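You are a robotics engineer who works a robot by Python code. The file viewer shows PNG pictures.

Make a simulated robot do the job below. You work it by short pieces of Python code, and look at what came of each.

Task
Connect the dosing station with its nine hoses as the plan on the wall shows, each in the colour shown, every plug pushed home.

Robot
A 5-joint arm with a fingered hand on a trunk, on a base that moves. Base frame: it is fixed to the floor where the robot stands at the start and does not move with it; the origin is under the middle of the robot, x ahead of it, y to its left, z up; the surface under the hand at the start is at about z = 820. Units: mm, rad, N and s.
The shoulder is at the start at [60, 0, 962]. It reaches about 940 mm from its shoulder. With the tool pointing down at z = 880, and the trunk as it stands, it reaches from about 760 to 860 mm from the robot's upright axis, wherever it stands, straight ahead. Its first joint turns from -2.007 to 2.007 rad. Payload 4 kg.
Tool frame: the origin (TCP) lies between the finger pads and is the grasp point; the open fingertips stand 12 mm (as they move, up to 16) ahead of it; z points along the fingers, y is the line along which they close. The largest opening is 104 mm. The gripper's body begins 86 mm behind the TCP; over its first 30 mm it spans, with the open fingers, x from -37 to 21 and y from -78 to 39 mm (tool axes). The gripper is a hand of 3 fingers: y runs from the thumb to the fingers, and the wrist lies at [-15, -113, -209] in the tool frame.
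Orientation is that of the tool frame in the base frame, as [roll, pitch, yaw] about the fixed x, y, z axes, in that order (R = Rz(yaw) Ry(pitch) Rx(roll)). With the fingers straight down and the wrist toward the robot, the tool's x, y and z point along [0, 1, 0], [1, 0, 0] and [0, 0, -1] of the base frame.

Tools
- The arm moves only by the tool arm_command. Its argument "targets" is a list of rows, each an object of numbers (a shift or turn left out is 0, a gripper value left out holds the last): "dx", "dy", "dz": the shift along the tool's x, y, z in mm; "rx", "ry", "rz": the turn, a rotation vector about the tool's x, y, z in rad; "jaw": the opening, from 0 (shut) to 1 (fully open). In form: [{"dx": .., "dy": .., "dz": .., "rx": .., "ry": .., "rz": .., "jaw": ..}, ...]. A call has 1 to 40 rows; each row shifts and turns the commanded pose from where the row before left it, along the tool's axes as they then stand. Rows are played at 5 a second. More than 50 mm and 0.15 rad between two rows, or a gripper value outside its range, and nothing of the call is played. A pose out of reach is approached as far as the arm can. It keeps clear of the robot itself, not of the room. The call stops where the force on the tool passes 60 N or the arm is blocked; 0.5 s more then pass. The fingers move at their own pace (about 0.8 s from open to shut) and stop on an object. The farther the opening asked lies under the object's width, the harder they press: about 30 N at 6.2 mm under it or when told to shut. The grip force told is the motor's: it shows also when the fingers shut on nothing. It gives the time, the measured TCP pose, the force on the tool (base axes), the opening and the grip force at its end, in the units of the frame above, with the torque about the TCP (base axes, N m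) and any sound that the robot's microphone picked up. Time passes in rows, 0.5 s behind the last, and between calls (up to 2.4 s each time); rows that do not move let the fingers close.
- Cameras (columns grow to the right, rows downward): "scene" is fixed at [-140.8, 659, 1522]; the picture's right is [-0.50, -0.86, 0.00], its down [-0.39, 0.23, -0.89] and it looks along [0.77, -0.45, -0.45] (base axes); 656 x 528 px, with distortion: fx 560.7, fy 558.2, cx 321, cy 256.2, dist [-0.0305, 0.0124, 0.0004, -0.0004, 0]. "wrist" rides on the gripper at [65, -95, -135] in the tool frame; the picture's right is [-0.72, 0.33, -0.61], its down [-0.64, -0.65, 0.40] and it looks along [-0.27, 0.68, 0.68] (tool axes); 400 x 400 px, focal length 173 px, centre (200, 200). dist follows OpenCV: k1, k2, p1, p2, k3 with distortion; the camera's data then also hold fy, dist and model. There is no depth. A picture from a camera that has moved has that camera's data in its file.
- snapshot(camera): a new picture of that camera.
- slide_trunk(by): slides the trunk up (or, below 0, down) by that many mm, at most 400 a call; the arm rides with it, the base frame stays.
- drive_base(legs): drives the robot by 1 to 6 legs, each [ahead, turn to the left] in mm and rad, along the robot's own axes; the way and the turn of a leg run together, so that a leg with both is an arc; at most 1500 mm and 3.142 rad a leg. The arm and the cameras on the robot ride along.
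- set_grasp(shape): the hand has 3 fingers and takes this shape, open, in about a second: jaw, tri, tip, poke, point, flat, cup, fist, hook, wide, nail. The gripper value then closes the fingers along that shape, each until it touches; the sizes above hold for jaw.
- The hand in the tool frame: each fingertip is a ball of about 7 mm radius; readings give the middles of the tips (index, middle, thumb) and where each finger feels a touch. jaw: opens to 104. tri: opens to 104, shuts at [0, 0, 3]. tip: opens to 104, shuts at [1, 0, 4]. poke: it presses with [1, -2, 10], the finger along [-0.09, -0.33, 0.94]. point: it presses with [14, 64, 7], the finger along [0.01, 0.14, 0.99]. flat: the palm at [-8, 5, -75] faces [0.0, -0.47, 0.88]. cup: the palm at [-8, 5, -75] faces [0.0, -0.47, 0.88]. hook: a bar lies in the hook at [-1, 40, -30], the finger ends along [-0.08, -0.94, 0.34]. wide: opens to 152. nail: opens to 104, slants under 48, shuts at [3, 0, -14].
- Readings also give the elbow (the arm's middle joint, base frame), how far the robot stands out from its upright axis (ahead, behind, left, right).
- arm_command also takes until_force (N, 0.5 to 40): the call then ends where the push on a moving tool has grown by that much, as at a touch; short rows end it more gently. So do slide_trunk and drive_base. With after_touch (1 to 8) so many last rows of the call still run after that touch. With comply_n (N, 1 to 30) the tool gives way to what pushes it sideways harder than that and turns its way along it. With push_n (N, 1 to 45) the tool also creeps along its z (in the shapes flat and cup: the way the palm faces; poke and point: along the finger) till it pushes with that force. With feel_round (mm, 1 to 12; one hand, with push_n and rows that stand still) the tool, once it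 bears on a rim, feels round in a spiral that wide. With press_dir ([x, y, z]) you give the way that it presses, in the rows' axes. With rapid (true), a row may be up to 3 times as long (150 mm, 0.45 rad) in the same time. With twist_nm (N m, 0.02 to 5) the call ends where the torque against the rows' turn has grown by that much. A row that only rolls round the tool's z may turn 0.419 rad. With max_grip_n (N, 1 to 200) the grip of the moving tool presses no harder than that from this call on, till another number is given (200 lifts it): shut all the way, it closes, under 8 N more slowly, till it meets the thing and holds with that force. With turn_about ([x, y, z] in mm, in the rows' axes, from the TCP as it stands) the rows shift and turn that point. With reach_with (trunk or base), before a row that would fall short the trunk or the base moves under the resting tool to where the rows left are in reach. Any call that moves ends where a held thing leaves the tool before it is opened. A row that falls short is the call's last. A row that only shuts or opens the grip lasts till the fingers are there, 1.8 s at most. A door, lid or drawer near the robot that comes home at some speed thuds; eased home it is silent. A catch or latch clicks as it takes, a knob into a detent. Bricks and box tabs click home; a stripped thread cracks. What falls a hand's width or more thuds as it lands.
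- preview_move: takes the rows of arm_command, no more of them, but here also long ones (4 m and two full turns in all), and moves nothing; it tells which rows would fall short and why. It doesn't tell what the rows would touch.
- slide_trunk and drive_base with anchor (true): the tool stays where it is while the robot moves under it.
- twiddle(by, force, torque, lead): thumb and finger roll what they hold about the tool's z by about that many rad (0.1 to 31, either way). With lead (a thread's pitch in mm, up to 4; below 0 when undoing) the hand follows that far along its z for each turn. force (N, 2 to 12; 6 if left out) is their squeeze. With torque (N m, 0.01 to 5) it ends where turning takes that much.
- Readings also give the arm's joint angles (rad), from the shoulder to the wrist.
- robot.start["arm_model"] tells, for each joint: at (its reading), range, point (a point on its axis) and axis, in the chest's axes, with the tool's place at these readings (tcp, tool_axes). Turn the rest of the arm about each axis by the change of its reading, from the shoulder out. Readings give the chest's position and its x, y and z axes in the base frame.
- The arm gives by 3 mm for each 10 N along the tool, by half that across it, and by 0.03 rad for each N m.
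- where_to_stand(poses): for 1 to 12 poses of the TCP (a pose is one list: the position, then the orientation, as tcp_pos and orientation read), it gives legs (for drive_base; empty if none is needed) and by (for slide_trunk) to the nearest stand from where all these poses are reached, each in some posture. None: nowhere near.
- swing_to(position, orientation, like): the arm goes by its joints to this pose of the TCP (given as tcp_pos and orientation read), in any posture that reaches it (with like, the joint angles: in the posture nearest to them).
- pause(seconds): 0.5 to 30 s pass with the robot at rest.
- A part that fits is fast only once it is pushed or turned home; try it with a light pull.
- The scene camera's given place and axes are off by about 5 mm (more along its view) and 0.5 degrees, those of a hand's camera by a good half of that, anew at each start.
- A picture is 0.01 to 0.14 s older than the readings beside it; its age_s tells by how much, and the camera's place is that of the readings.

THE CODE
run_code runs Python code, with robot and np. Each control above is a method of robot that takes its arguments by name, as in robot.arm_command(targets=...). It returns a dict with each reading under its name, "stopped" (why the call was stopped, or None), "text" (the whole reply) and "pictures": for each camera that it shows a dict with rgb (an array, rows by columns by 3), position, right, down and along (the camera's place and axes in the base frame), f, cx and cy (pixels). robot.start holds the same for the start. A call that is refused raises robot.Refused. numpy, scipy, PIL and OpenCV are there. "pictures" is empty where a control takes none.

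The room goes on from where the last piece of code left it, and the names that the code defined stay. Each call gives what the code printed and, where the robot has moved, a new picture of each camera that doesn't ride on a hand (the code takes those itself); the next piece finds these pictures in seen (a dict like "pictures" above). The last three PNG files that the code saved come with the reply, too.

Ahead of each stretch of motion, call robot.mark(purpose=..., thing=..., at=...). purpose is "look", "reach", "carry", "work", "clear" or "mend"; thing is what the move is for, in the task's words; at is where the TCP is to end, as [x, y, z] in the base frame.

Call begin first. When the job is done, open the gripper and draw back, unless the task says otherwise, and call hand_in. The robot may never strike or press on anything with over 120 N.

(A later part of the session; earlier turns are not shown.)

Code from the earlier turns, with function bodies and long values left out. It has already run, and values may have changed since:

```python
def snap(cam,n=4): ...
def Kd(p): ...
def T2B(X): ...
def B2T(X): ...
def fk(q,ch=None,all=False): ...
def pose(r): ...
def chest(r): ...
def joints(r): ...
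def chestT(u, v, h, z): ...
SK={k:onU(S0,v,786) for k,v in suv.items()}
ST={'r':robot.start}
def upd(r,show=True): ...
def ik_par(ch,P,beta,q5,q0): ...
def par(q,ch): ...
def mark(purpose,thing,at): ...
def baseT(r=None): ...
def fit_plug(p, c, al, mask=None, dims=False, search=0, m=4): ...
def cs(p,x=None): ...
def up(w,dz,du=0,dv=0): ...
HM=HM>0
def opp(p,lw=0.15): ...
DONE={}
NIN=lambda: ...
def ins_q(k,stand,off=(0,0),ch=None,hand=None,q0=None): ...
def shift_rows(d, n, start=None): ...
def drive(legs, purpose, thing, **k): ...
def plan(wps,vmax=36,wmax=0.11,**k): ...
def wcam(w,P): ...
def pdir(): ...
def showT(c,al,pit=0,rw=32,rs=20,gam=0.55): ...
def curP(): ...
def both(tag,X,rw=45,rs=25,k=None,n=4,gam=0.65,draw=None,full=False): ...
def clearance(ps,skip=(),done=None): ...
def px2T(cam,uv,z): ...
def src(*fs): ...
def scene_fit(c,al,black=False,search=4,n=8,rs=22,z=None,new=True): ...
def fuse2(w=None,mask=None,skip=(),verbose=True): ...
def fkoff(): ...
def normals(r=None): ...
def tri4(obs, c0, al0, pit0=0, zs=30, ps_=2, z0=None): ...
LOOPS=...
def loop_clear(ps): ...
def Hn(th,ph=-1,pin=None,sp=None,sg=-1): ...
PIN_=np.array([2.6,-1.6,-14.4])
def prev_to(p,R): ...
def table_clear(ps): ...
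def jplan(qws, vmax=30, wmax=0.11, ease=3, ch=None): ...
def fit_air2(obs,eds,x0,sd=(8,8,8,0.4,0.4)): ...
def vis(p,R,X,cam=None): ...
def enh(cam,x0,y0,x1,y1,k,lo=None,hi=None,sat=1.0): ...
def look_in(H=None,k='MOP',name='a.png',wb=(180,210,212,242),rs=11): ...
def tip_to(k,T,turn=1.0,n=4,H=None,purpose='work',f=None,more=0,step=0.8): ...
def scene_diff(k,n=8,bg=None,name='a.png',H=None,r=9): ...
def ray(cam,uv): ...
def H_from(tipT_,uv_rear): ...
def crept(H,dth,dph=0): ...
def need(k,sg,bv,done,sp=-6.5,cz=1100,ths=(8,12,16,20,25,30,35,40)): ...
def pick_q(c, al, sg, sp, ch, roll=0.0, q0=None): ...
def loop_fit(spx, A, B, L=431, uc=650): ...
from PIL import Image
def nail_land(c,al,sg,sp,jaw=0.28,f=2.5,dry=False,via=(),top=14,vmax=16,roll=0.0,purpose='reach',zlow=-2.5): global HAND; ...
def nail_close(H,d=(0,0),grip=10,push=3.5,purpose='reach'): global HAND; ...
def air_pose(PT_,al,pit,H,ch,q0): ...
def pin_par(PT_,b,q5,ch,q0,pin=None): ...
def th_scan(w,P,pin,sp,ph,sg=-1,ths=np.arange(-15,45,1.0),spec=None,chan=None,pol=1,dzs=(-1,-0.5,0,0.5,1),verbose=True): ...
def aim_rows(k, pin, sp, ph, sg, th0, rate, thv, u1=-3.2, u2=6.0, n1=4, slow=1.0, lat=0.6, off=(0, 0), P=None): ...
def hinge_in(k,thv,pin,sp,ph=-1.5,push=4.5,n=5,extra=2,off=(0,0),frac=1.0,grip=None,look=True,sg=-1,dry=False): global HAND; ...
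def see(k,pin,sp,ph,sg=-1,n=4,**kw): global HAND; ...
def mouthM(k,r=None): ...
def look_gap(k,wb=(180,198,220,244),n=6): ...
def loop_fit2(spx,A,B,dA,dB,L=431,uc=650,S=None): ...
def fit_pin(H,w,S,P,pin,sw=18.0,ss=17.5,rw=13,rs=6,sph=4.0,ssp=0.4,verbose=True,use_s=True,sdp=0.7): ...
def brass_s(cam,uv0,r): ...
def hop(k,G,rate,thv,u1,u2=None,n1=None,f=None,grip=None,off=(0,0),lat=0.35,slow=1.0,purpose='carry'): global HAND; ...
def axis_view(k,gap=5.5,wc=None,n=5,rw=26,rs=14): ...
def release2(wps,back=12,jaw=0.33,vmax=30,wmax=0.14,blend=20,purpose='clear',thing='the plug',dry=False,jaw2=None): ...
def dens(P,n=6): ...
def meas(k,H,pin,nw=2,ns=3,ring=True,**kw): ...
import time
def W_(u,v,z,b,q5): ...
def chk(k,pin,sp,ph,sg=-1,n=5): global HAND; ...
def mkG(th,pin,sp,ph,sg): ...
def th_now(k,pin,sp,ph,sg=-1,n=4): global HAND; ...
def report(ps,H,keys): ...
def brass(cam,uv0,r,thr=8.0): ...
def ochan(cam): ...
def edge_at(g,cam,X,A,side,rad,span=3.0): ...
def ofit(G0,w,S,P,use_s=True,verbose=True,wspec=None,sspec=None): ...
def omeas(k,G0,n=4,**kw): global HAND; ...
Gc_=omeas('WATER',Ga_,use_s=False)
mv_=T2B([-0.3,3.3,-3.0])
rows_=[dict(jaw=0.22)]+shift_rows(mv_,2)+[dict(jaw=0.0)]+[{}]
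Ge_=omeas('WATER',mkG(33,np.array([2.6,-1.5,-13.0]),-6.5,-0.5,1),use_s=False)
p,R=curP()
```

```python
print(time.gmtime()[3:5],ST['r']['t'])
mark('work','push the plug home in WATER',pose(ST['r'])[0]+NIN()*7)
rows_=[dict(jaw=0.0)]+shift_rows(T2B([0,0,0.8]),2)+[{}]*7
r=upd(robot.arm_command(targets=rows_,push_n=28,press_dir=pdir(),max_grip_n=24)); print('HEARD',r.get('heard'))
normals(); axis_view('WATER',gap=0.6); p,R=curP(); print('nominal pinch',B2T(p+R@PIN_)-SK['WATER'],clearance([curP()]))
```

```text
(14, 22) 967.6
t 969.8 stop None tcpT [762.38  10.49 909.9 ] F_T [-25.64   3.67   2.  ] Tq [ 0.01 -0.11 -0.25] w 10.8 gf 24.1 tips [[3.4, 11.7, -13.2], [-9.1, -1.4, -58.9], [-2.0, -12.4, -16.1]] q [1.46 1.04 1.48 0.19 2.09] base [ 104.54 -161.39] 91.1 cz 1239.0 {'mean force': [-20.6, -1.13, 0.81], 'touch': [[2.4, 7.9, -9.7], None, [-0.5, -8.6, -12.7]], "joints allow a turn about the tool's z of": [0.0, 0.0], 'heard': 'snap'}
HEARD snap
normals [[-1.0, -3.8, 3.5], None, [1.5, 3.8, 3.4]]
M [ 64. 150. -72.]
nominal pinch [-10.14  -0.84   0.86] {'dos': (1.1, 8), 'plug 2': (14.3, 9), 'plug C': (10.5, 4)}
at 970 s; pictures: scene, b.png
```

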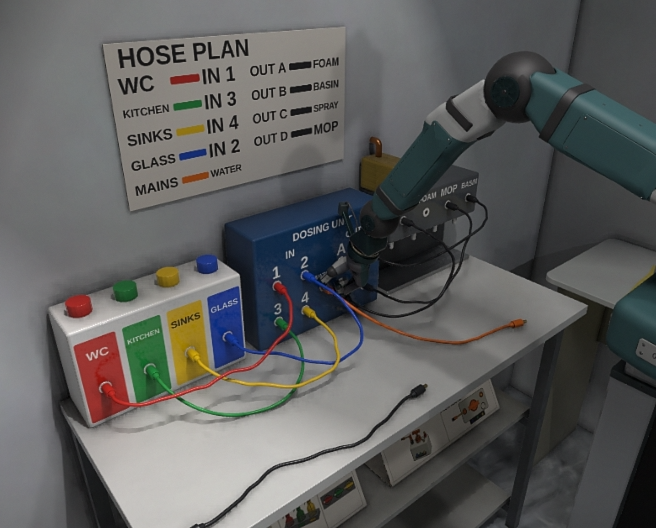

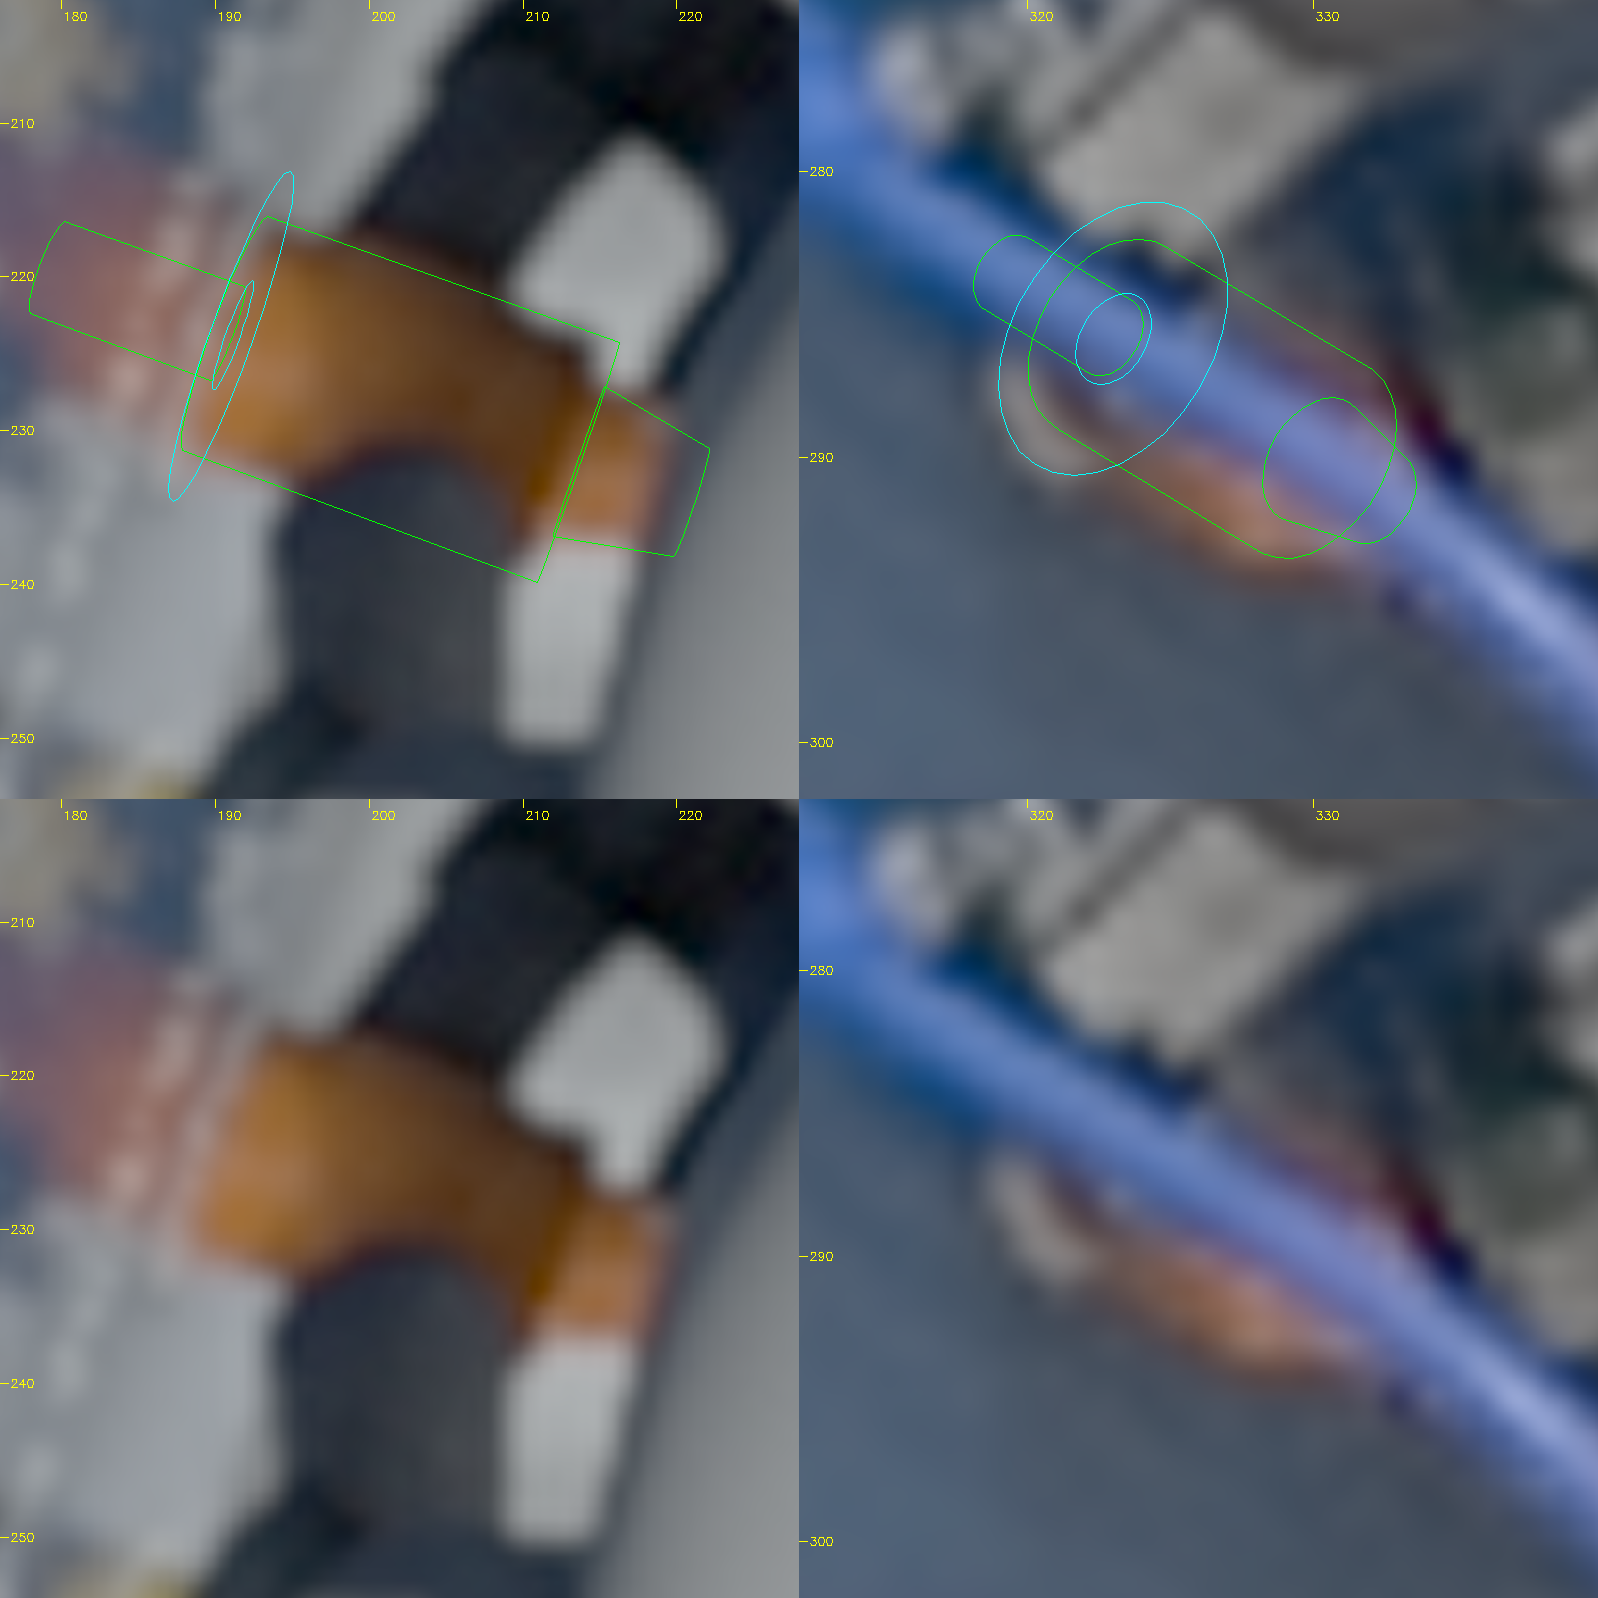

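```python
DONE['WATER']='orange'
S_=cs(snap('scene',8)); c0_=px2T(S_,(517,323),828.4)[0]; print(c0_)
fo_=scene_fit(c0_,-105,black=False)
Image.fromarray(enh(S_,340,280,545,370,9,lo=1)).save('a.png')
cR_=np.array(fo_[0]); alR_=fo_[1]
for bv in (-161,-200,-230,-260,-300,-340):
    ch_=chestT(105,bv,90.8,1239)
    try:
        q,H=pick_q(cR_,alR_,-1,-6,ch_); print(bv,q.round(2),'theta',np.degrees(np.arcsin(H['a'][2])).round(1),loop_clear([fk(q,ch_)]))
    except AssertionError as e: print(bv,'no',e)
for bv in (-200,-260): need('MAINS',-1,bv,DONE,cz=1239,ths=(5,10,15,20,25,30,40))
```

```text
[ 487.31 -324.94  828.4 ]
[ 489.04 -323.78  828.4 ] -109.0 3.7
-161 no (array([ 1.95,  1.03,  2.16, -0.71, -0.14]), np.float64(77.60715239506882))
-200 no (array([ 1.95,  1.03,  2.2 , -0.74, -0.09]), np.float64(41.86830790399735))
-230 no (array([ 1.95,  1.03,  2.23, -0.77, -0.06]), np.float64(14.35835281571898))
-260 [ 1.92  1.04  2.26 -0.8  -0.01] theta 0.3 {}
-300 [ 1.84  1.05  2.29 -0.84  0.1 ] theta -3.5 {}
-340 [ 1.74  1.06  2.31 -0.89  0.22] theta -7.6 {}
MAINS -1 base -200 
   5: mains (1.6, 3) | mains -3.0
   10: mains (3.9, 3) | mains -0.9
   15: mains (6.2, 3) | mains 1.3
   20: mains (8.6, 3) | mains 3.5
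   25: mains (11.0, 3) | mains 5.5
   30: mains (13.0, 1) | mains 7.5
   40: mains (15.8, 8) | mains 10.3
MAINS -1 base -260 
   5: mains (1.6, 3) | mains -3.0
   10: mains (3.9, 3) | mains -0.9
   15: mains (6.2, 3) | mains 1.3
   20: mains (8.6, 3) | mains 3.5
   25: mains (10.9, 3) | mains 5.5
   30: mains (13.0, 1) | mains 7.5
   40: mains (15.8, 8) | mains 10.3
at 970 s; pictures: b.png, a.png
```

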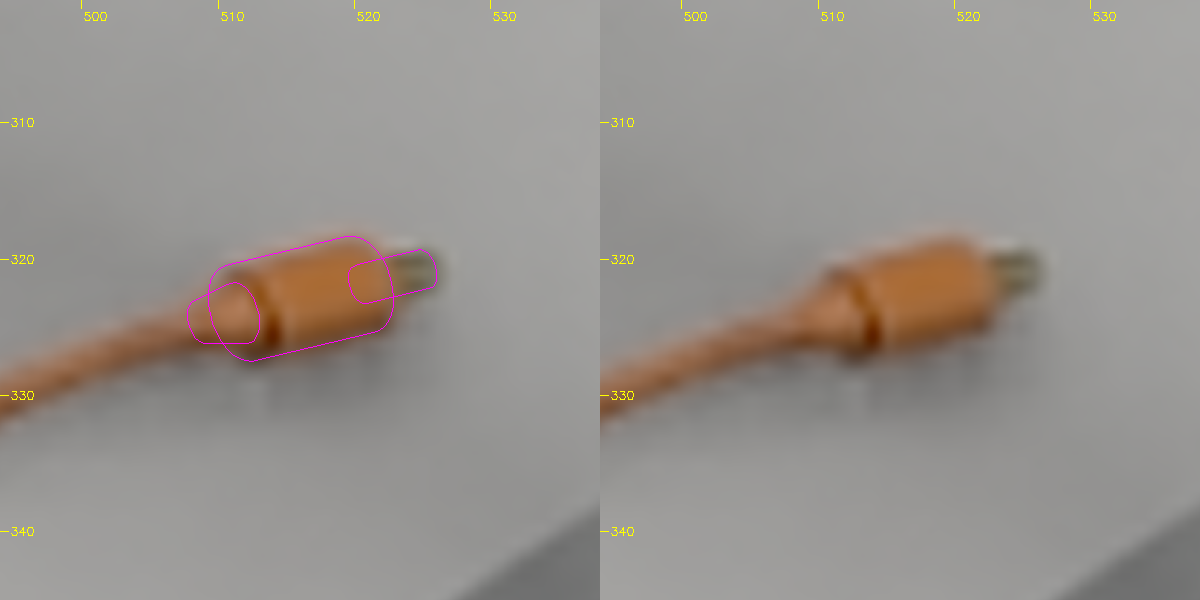

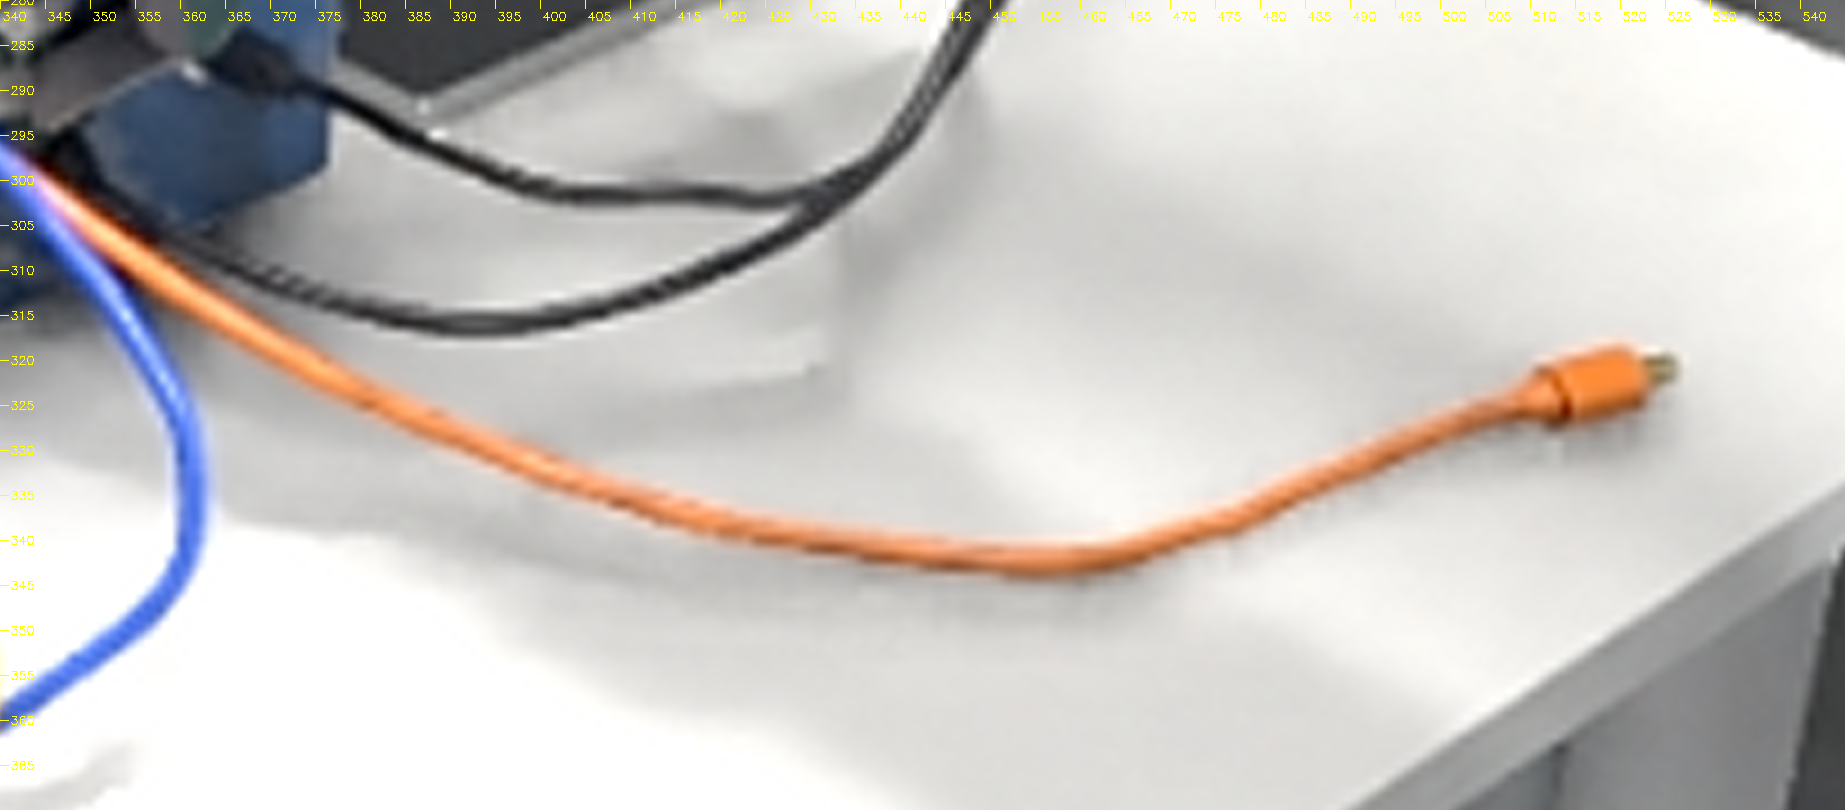

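```python
for bv in (-225,-235,-245,-260):
    ch_=chestT(105,bv,90.9,1239)
    for al in (-93,-90):
        try:
            q,H=pick_q(cR_,al,-1,-4.5,ch_); print(bv,al,q.round(2),'theta',np.degrees(np.arcsin(H['a'][2])).round(1))
        except AssertionError as e: print(bv,al,'no')
LOOPS['orange']=loop_fit2([(334,292),(346,301),(360,312),(380,324),(405,334),(430,340),(457,342.3),(477,337.5),(495,329.5),(508,325)],SK['WATER']-[30,0,0],cR_-18.5*np.array([np.cos(np.radians(alR_)),np.sin(np.radians(alR_)),0]),[1,0,0],[np.cos(np.radians(alR_)),np.sin(np.radians(alR_)),0],S=S_); print(LOOPS['orange'][::3].round(0).tolist())
ch0_=chest(ST['r']); g0_=par(joints(ST['r']),ch0_); print(B2T(g0_[:3]),g0_[3:],baseT())
```

```text
-225 -93 no
-225 -90 no
-235 -93 no
-235 -90 [ 1.95  1.05  2.26 -0.86 -0.47] theta 16.8
-245 -93 [ 1.94  1.04  2.26 -0.84 -0.38] theta 13.4
-245 -90 [ 1.93  1.05  2.26 -0.86 -0.44] theta 15.8
-260 -93 [ 1.91  1.04  2.27 -0.84 -0.34] theta 11.9
-260 -90 [ 1.9   1.04  2.27 -0.86 -0.4 ] theta 14.2
[[738.0, 2.0, 921.0], [695.0, -10.0, 904.0], [664.0, -27.0, 883.0], [635.0, -49.0, 865.0], [606.0, -75.0, 850.0], [579.0, -105.0, 838.0], [552.0, -137.0, 828.0], [529.0, -173.0, 823.0], [514.0, -218.0, 824.0], [504.0, -269.0, 827.0]]
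[764.01  10.15 911.47] [2.71 2.09] (np.float64(100.08447035463564), np.float64(-161.41158196930002), np.float64(90.99951037708684), np.float64(1239.0))
at 970 s; pictures: none, as the robot has not moved
```

```python
bv_=-241; alg_=-88
ch1_=chestT(105,bv_,91.0,1239); qp_,Hp_=pick_q(cR_,alg_,-1,-4.3,ch1_); print(qp_,np.degrees(np.arcsin(Hp_['a'][2])))
gp_=par(qp_,ch1_); qh_,e=ik_par(ch1_,up(gp_,45,0)[:3]+T2B([0,6,0]),gp_[3],gp_[4],qp_); gh_=par(qh_,ch0_); print(qh_,B2T(gh_[:3]))
pd_=[fk(qh_,chestT(105,v,91.0,1239)) for v in np.linspace(-161,bv_,6)]; print('drive',loop_clear(pd_),table_clear(pd_))
wps_=[W_(742,8,915,2.71,2.09),W_(705,-2,932,2.71,2.09),W_(635,-22,945,2.68,1.9),W_(545,-110,925,2.55,0.7),gh_]
ps=release2(wps_,back=12,jaw=0.22,vmax=30,wmax=0.135,blend=25,dry=True); print(clearance(ps,skip=('WATER',)),loop_clear(ps),table_clear(ps))
```

```text
[ 1.94  1.05  2.26 -0.88 -0.49] 17.851443684791874
[ 1.93  0.9   2.35 -0.82 -0.49] [ 486.87 -240.85  861.6 ]
drive {} (45.8, 8, 5)
{'plug WATER': (12.4, 0)} {'orange': (29.8, 0, 0)} 28 0.11 [ 486.87 -240.85  861.6 ]
[[757, 9, 913], [739, 7, 917], [713, 0, 928], [685, -8, 936], [658, -15, 941], [635, -26, 943], [621, -36, 942], [611, -45, 940], [601, -55, 938], [592, -64, 935], [582, -74, 933], [572, -84, 931], [562, -93, 929], [553, -103, 926], [545, -115, 922], [537, -128, 916], [531, -142, 910], [524, -156, 903], [518, -171, 896], [512, -185, 889], [505, -199, 882], [499, -214, 875], [493, -228, 868], [488, -237, 863], [487, -241, 862]]
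{'dos': (7.2, 8), 'plug 2': (14.0, 9), 'plug C': (12.6, 4)} {'blue': (20.0, 9, 1), 'C-SPRAY': (18.1, 4, 0), 'orange': (3.5, 1, 0)} (46.8, 8, 24)
at 970 s; pictures: scene
```

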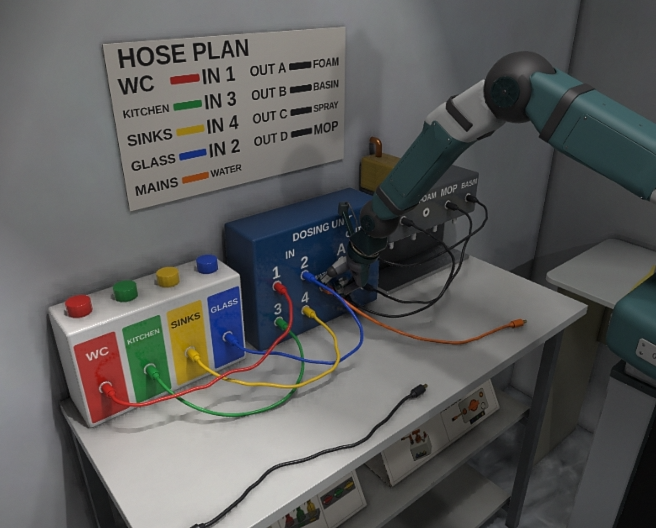

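```python
CUR=dict(name='orange hose, second plug',k='MAINS',sg=-1)
r=release2(wps_,back=12,jaw=0.22,vmax=30,wmax=0.135,blend=25,thing='orange plug in WATER',jaw2=0.30)
if not r['stopped']:
    r=drive([[bv_-baseT()[1],0]],'reach',CUR['name'])
    both('hover',T2B(cR_),n=8,full=True)
```

```text
{'plug WATER': (12.4, 0)} {'orange': (29.8, 0, 0)} 28 0.11 [ 486.87 -240.85  861.6 ]
t 975.7 stop None tcpT [ 485.73 -239.83  859.2 ] F_T [0.52 0.12 0.  ] Tq [ 0.01 -0.01 -0.01] w 31.0 gf 0.1 tips [[1.4, 23.0, -14.5], [-9.0, -4.1, -47.7], [2.5, -22.7, -15.4]] q [ 1.93  0.91  2.36 -0.84 -0.49] base [ 104.52 -161.49] 91.1 cz 1239.0 {"joints allow a turn about the tool's z of": [0.0, 0.0]}
  err [-1.14  1.02 -2.4 ]
t 977.1 stop None tcpT [ 486.61 -317.79  859.4 ] F_T [0.65 0.91 0.8 ] Tq [-0.02 -0.03 -0.03] w 31.0 gf 0.0 tips [[1.4, 23.0, -14.5], [-9.0, -4.1, -47.7], [2.5, -22.7, -15.4]] q [ 1.93  0.91  2.36 -0.84 -0.49] base [ 104.33 -239.88] 90.8 cz 1239.4 {}
planned [ 103.41 -240.99   90.98 1239.  ] got [ 103.64 -239.78   90.95 1239.4 ]
at 977 s; pictures: scene, b.png, a.png
```

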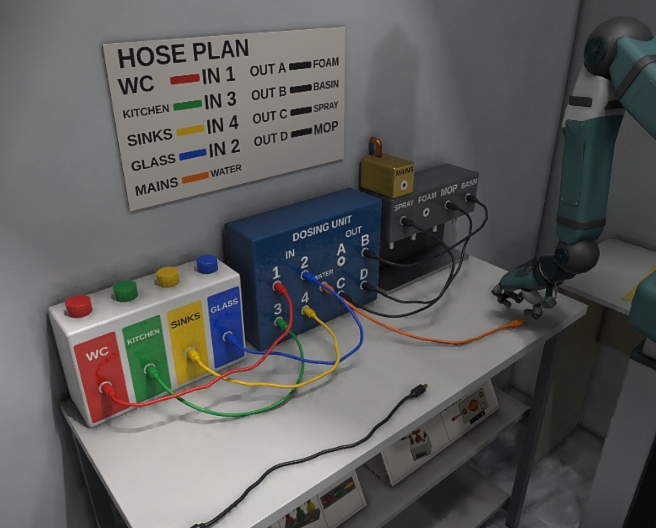

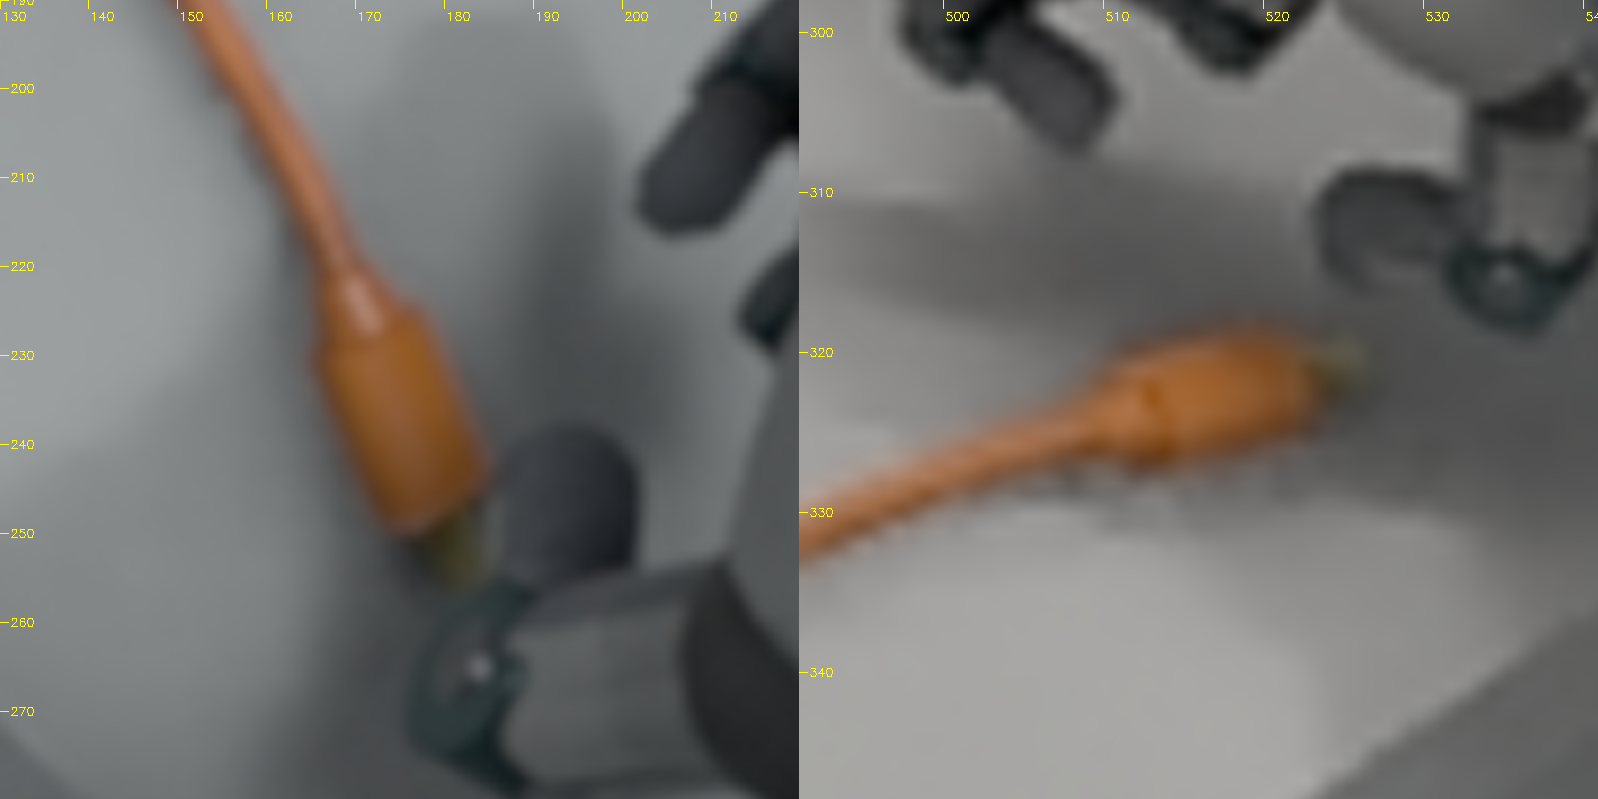

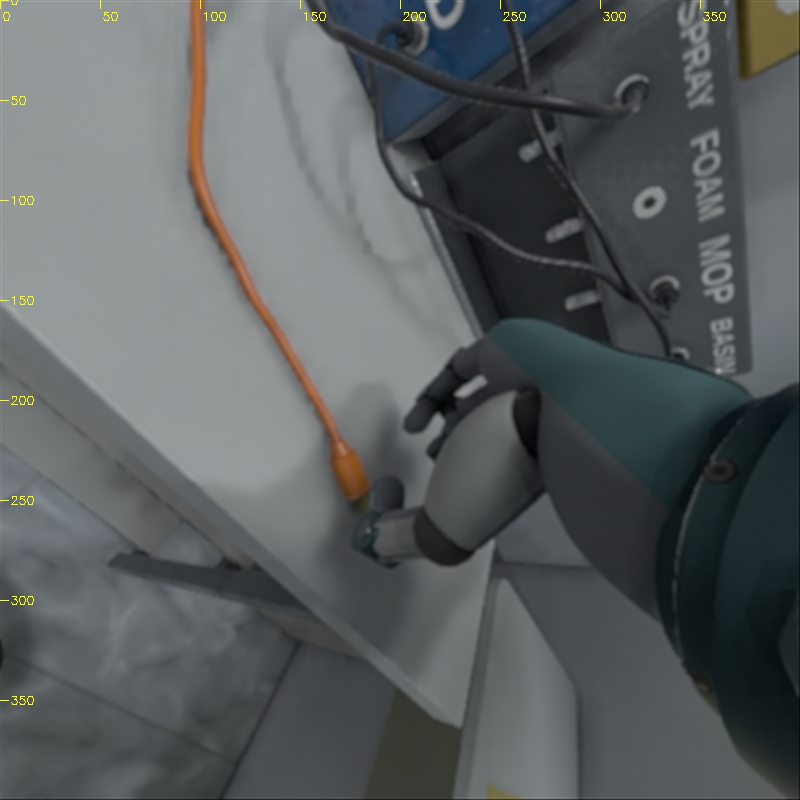

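```python
P_=fuse2(mask=HM,skip=tuple(DONE)); Wc_=wcam(ST['W'],curP()); Sc_=cs(ST['S'])
fw_=fit_plug(opp(Wc_),cR_,alR_,search=4); print(fw_[0],fw_[1],fw_[3])
fs_=fit_plug(opp(Sc_),cR_,alR_,search=3); print(fs_[0],fs_[1],fs_[3])
c_,al_,pit_=tri4([(Wc_,[(0,fw_[2],0.4),(None,(181.2,253),0.5),(None,(168.5,221),0.5)]),(Sc_,[(0,fs_[2],0.3),(None,(525,320.5),0.4)])],cR_,alR_,zs=1.5,ps_=0.02)
showT(c_,al_,pit_,rw=26,rs=14)
```

```text
fuse ['FOAM'] shift [-0.    0.02  0.07] res/sg [ 0. -0.] vs reading [ 0.17 -0.48  0.82] []
[ 486.69 -322.47  828.4 ] -108.77630681567769 4.090401816290628
[ 489.9  -320.19  828.4 ] -109.87268220349719 5.174726868596424
plug [ 489.1  -323.52  826.19] [-108.7    0.2] +- [0.9 1.1 1.1] [1.8 1.1] [ 0.1 -2.   2.1  0.9  3.4  1.5 -2.2 -1.5  0.2]
at 977 s; pictures: b.png
```

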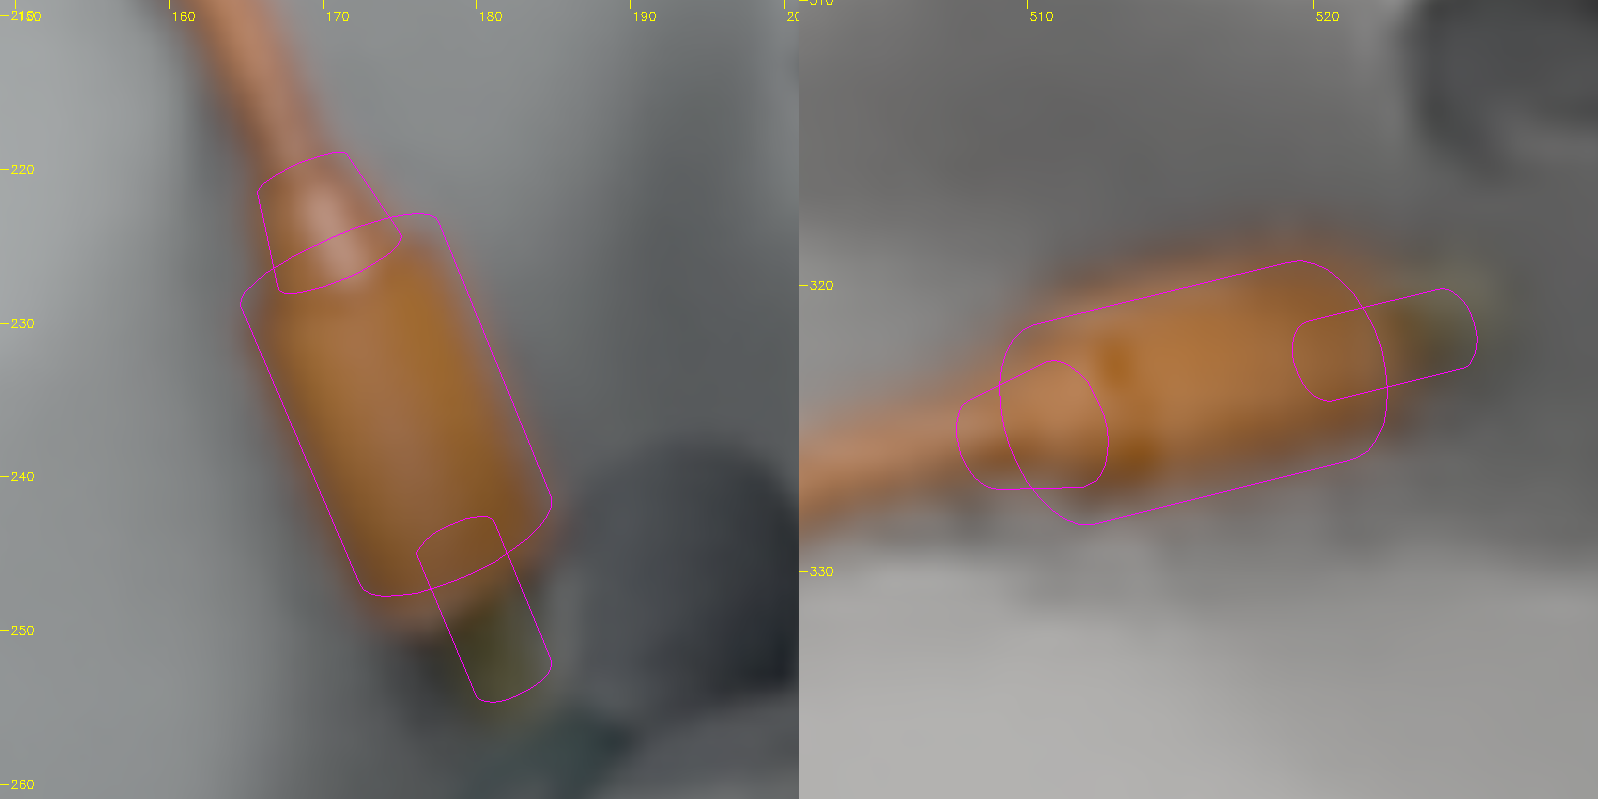

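```python
ctrue_=np.array([486.8,-323.6,828.4]); c_=np.array([488.35,-323.8,828.4])
H_=nail_land(c_,-88,-1,-4.3,jaw=0.30)
showT(ctrue_,-109,0,rw=30,rs=16)
```

```text
[ 1.94  1.05  2.26 -0.88 -0.49] 10 theta 17.9 {} {'orange': (4.7, 0, 7)} every row is in reach
t 980.5 stop stopped in row 10: the force on the tool changed by as much as was asked; the commanded pose now lies on the row's line, as far along as the tool got tcpT [ 490.98 -324.84  815.5 ] F_T [-0.49  0.08  2.4 ] Tq [ 0.02 -0.02  0.02] w 30.9 gf 0.1 tips [[2.5, 22.9, -13.9], [-9.0, -4.1, -47.7], [2.5, -22.7, -15.4]] q [ 1.94  1.05  2.26 -0.87 -0.49] base [ 104.34 -239.79] 90.9 cz 1238.9 {'touch': [[5.3, 19.0, -6.8], None, None], "joints allow a turn about the tool's z of": [0.0, 0.0], 'stopped in row 10': "the force on the tool changed by as much as was asked; the commanded pose now lies on the row's line, as far along as the tool got"}
fuse ['FOAM', 'MOP', 'BASIN'] shift [-0.36  0.1   0.34] res/sg [-0.4 -1.1  3.1  3.  -0.5  0.4] vs reading [-0.28  0.    0.  ] [('MOP', [3.0, -2.1], 13.1), ('BASIN', [0.6, -0.3], 8.8)]
plug in tool [ -2.89  -2.31 -12.62] want [ -1.49  -1.6  -13.08] tips T [[ 513.35 -317.36  827.97]
 [ 486.37 -318.91  863.66]
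 [ 467.76 -318.56  829.38]]
at 980 s; pictures: scene, b.png
```

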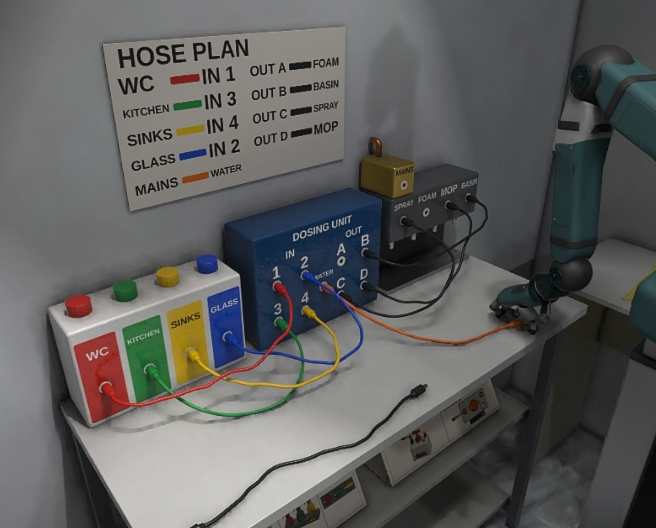

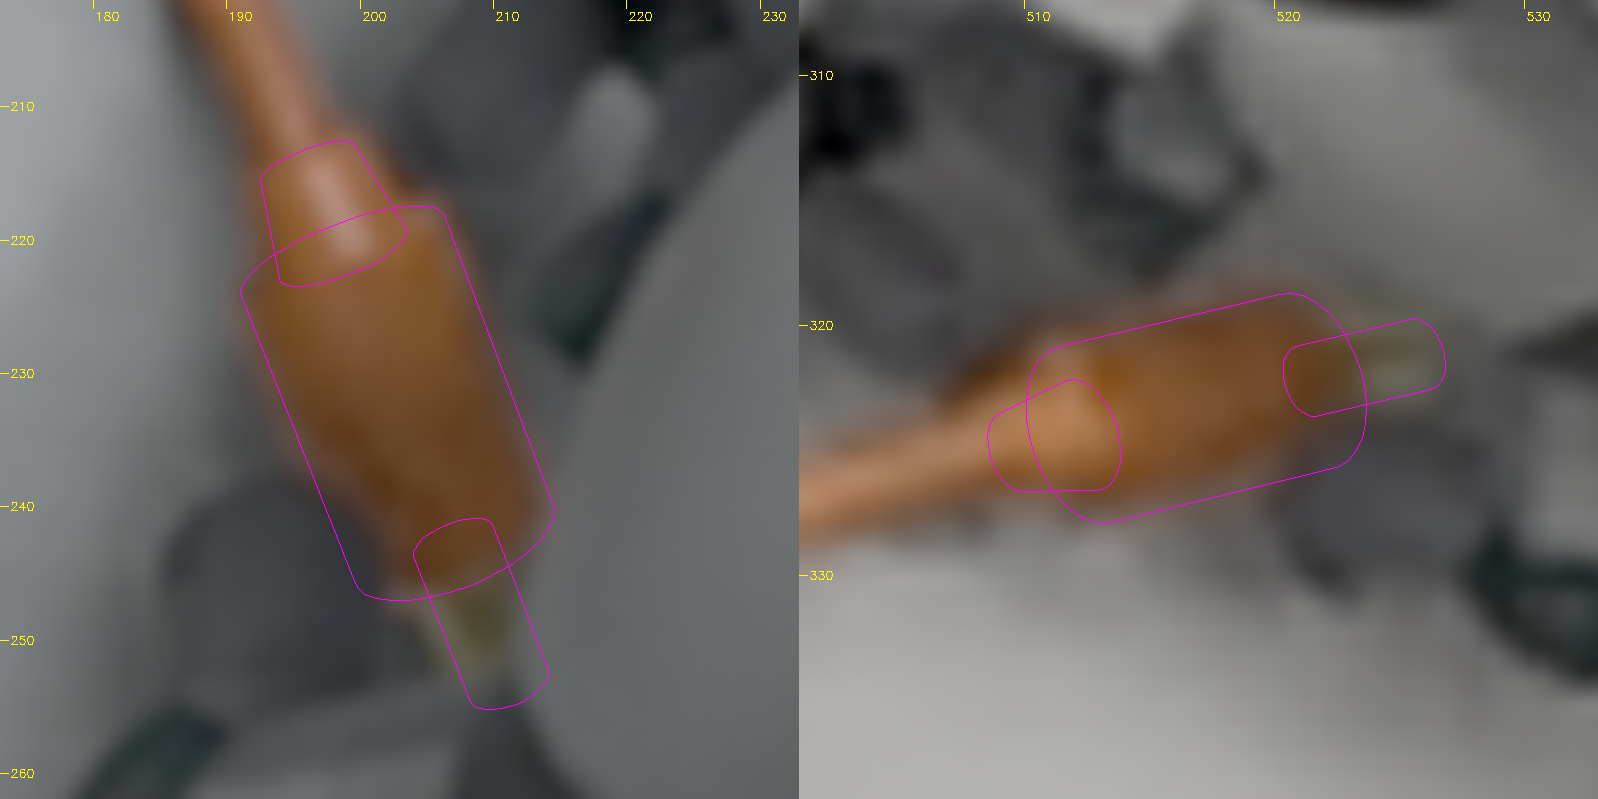

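```python
r=nail_close(H_,d=(0,0),grip=10)
```

```text
t 982.7 stop None tcpT [ 490.91 -325.94  814.5 ] F_T [ 0.2  -0.64  2.9 ] Tq [ 0.05 -0.02 -0.01] w 13.0 gf 10.3 tips [[3.4, 11.3, -13.6], [-8.0, -3.1, -57.2], [1.9, -15.3, -15.0]] q [ 1.94  1.05  2.25 -0.88 -0.49] base [ 104.34 -239.79] 90.9 cz 1238.9 {'mean force': [-0.56, -0.64, 4.33], 'touch': [[4.8, 9.9, -13.6], None, [2.0, -10.6, -13.9]], "joints allow a turn about the tool's z of": [0.0, 0.0]}
normals [[1.4, -1.4, 0.0], None, [0.1, 4.7, 1.1]]
fuse ['FOAM', 'MOP', 'BASIN'] shift [-0.35  0.17  0.3 ] res/sg [-0.8 -1.3  5.   5.4 -0.2  0.4] vs reading [-0.14  0.25  0.39] [('MOP', [4.9, -2.9], 11.6), ('BASIN', [0.4, -0.5], 8.8)]
at 983 s; pictures: scene, b.png
```

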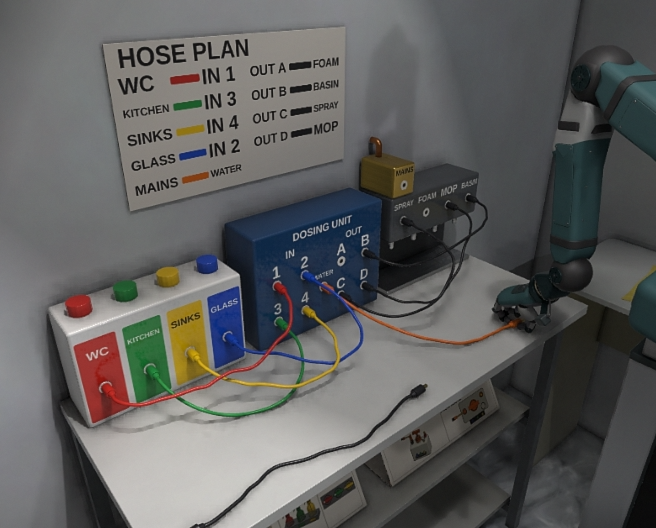

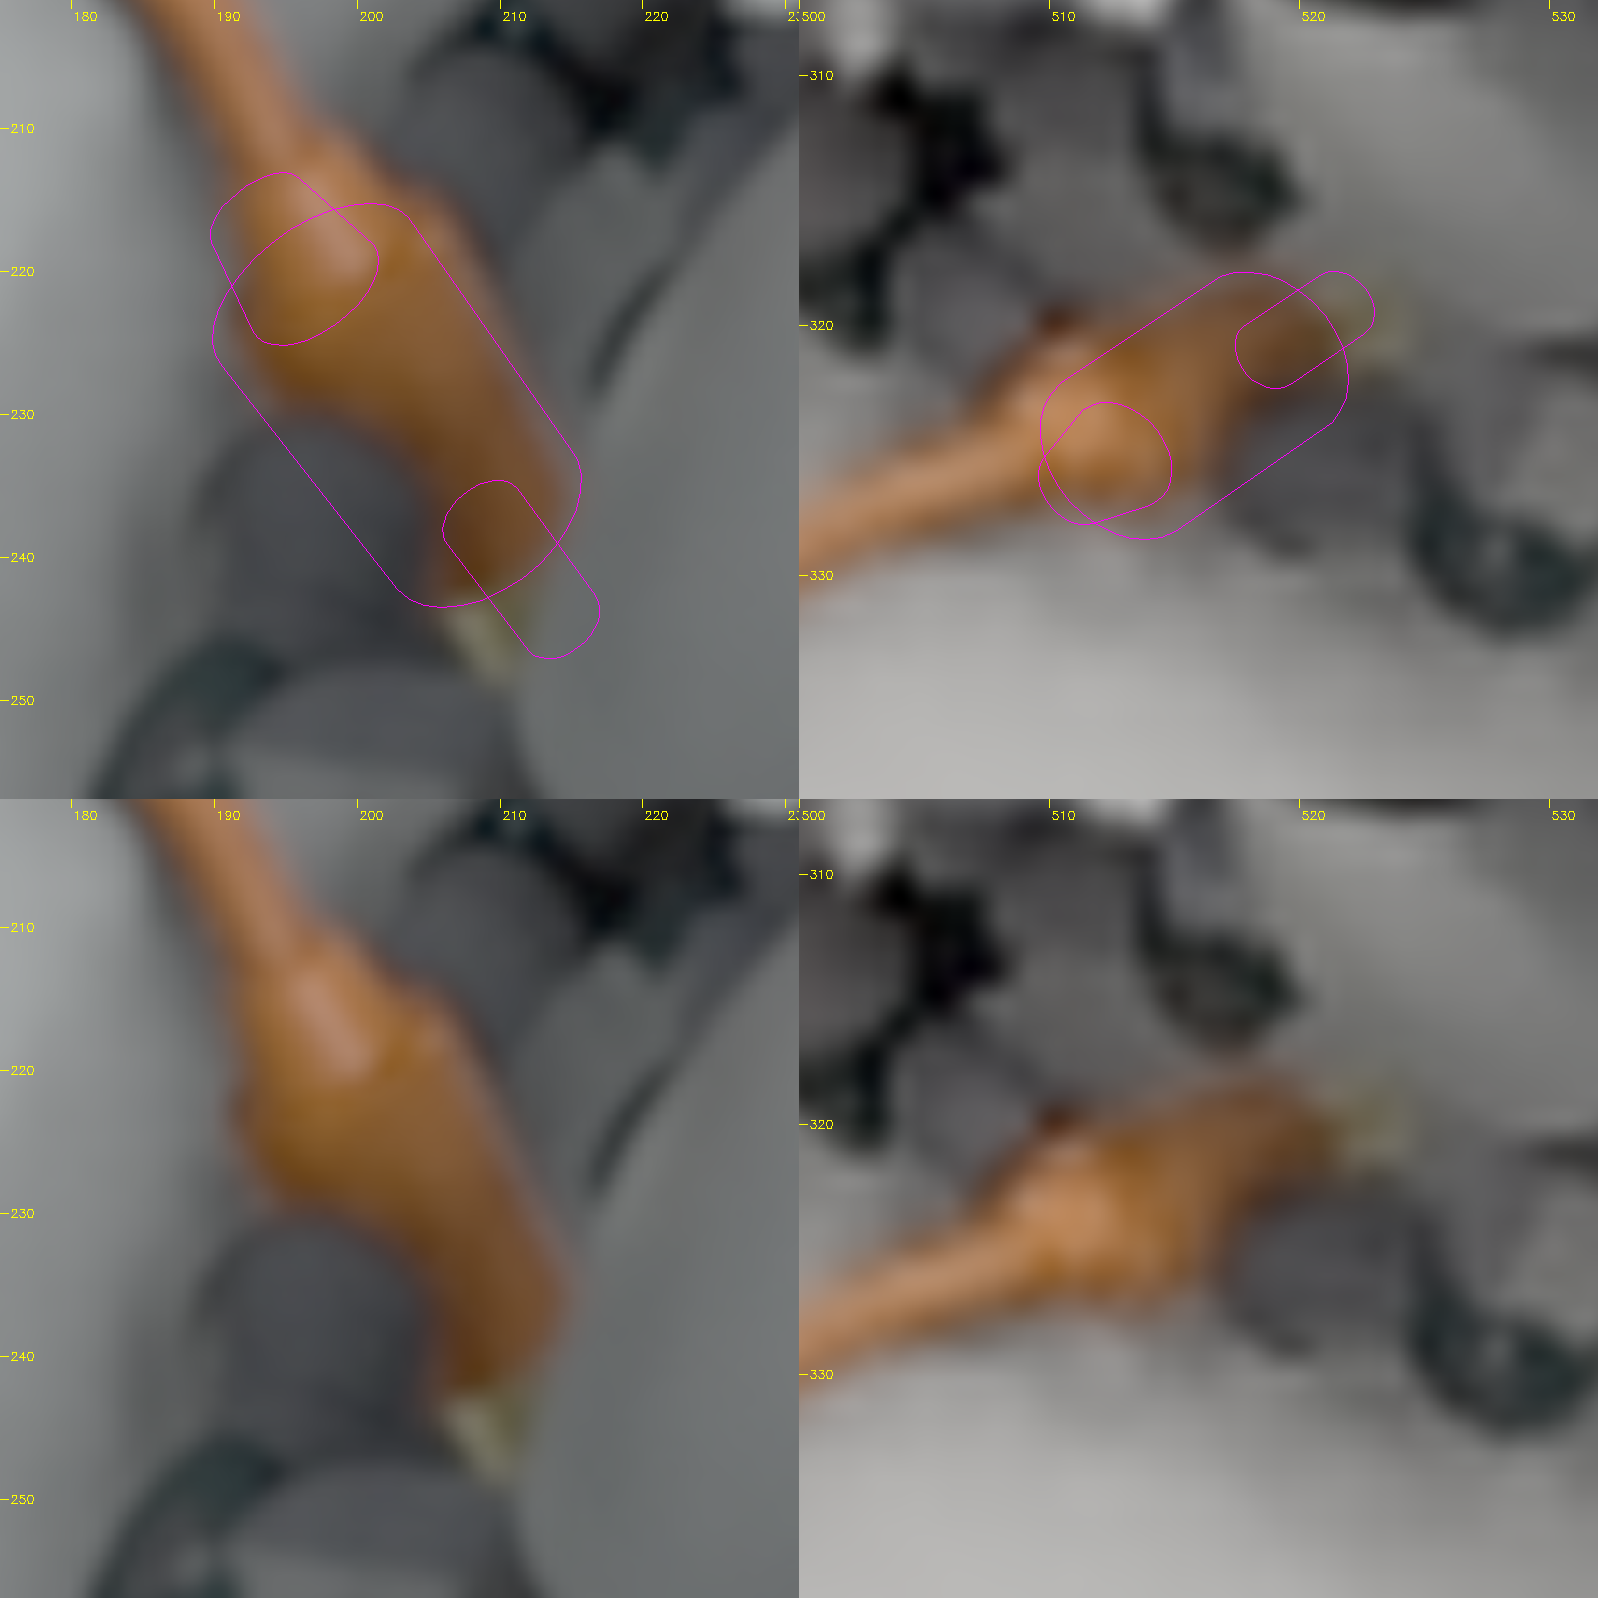

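```python
ch_=chest(ST['r']); q0_=joints(ST['r']); g0_=par(q0_,ch_); o_=fkoff(); LOOPS.pop('orange',None)
PINc_=np.array([2.8,-1.2,-13.8]); Hv_=Hn(18,ph=-2,pin=PINc_,sp=-4.5,sg=-1)
qe_=ins_q('MAINS',18,off=-o_[1:],ch=ch_,hand=Hv_); ge_=par(qe_,ch_); print(qe_,B2T(ge_[:3]),ge_[3:],B2T(g0_[:3]),g0_[3:])
wps_=[up(g0_,22,0)+np.r_[T2B([2,3,0]),0,0],W_(510,-295,900,2.46,-0.72),W_(550,-262,1020,2.58,-1.2),W_(635,-242,1088,ge_[3],ge_[4]),ge_]
qs,ps=plan(wps_,vmax=34,wmax=0.125,blend=45,ease=2.5)
print(len(ps),clearance(ps),loop_clear(ps),table_clear(ps),np.array(qs).max(0).round(2))
for (p,R) in ps:
    pc=B2T(p+R@Hv_['c']); a=B2T(R@Hv_['a']); print(pc.round(0),np.degrees([np.arctan2(a[1],a[0]),np.arcsin(a[2])]).round(0),int(np.linalg.norm(pc-18*a-(SK['WATER']-[30,0,0]))),end=' | ')
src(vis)
```

```text
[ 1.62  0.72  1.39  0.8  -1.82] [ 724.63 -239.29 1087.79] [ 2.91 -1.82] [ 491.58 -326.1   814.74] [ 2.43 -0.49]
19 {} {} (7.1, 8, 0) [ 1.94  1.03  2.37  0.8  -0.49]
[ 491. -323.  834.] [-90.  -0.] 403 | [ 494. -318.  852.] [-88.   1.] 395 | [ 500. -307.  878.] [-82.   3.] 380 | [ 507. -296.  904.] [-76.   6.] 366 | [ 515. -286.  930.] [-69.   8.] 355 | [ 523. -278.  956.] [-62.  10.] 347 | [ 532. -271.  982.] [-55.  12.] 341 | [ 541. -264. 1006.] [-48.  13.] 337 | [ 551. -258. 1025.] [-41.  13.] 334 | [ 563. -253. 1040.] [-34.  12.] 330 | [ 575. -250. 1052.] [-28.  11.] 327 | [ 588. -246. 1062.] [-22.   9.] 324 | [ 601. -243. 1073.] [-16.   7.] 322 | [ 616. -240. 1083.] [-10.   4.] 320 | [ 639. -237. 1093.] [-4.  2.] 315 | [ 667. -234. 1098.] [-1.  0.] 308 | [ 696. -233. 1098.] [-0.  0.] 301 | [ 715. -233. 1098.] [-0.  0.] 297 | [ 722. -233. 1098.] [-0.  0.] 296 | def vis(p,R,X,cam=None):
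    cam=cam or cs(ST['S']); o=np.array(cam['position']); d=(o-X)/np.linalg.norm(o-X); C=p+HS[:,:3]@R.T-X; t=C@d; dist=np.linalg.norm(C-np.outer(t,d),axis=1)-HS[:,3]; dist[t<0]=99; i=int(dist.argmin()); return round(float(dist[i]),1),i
at 983 s; pictures: none, as the robot has not moved
```

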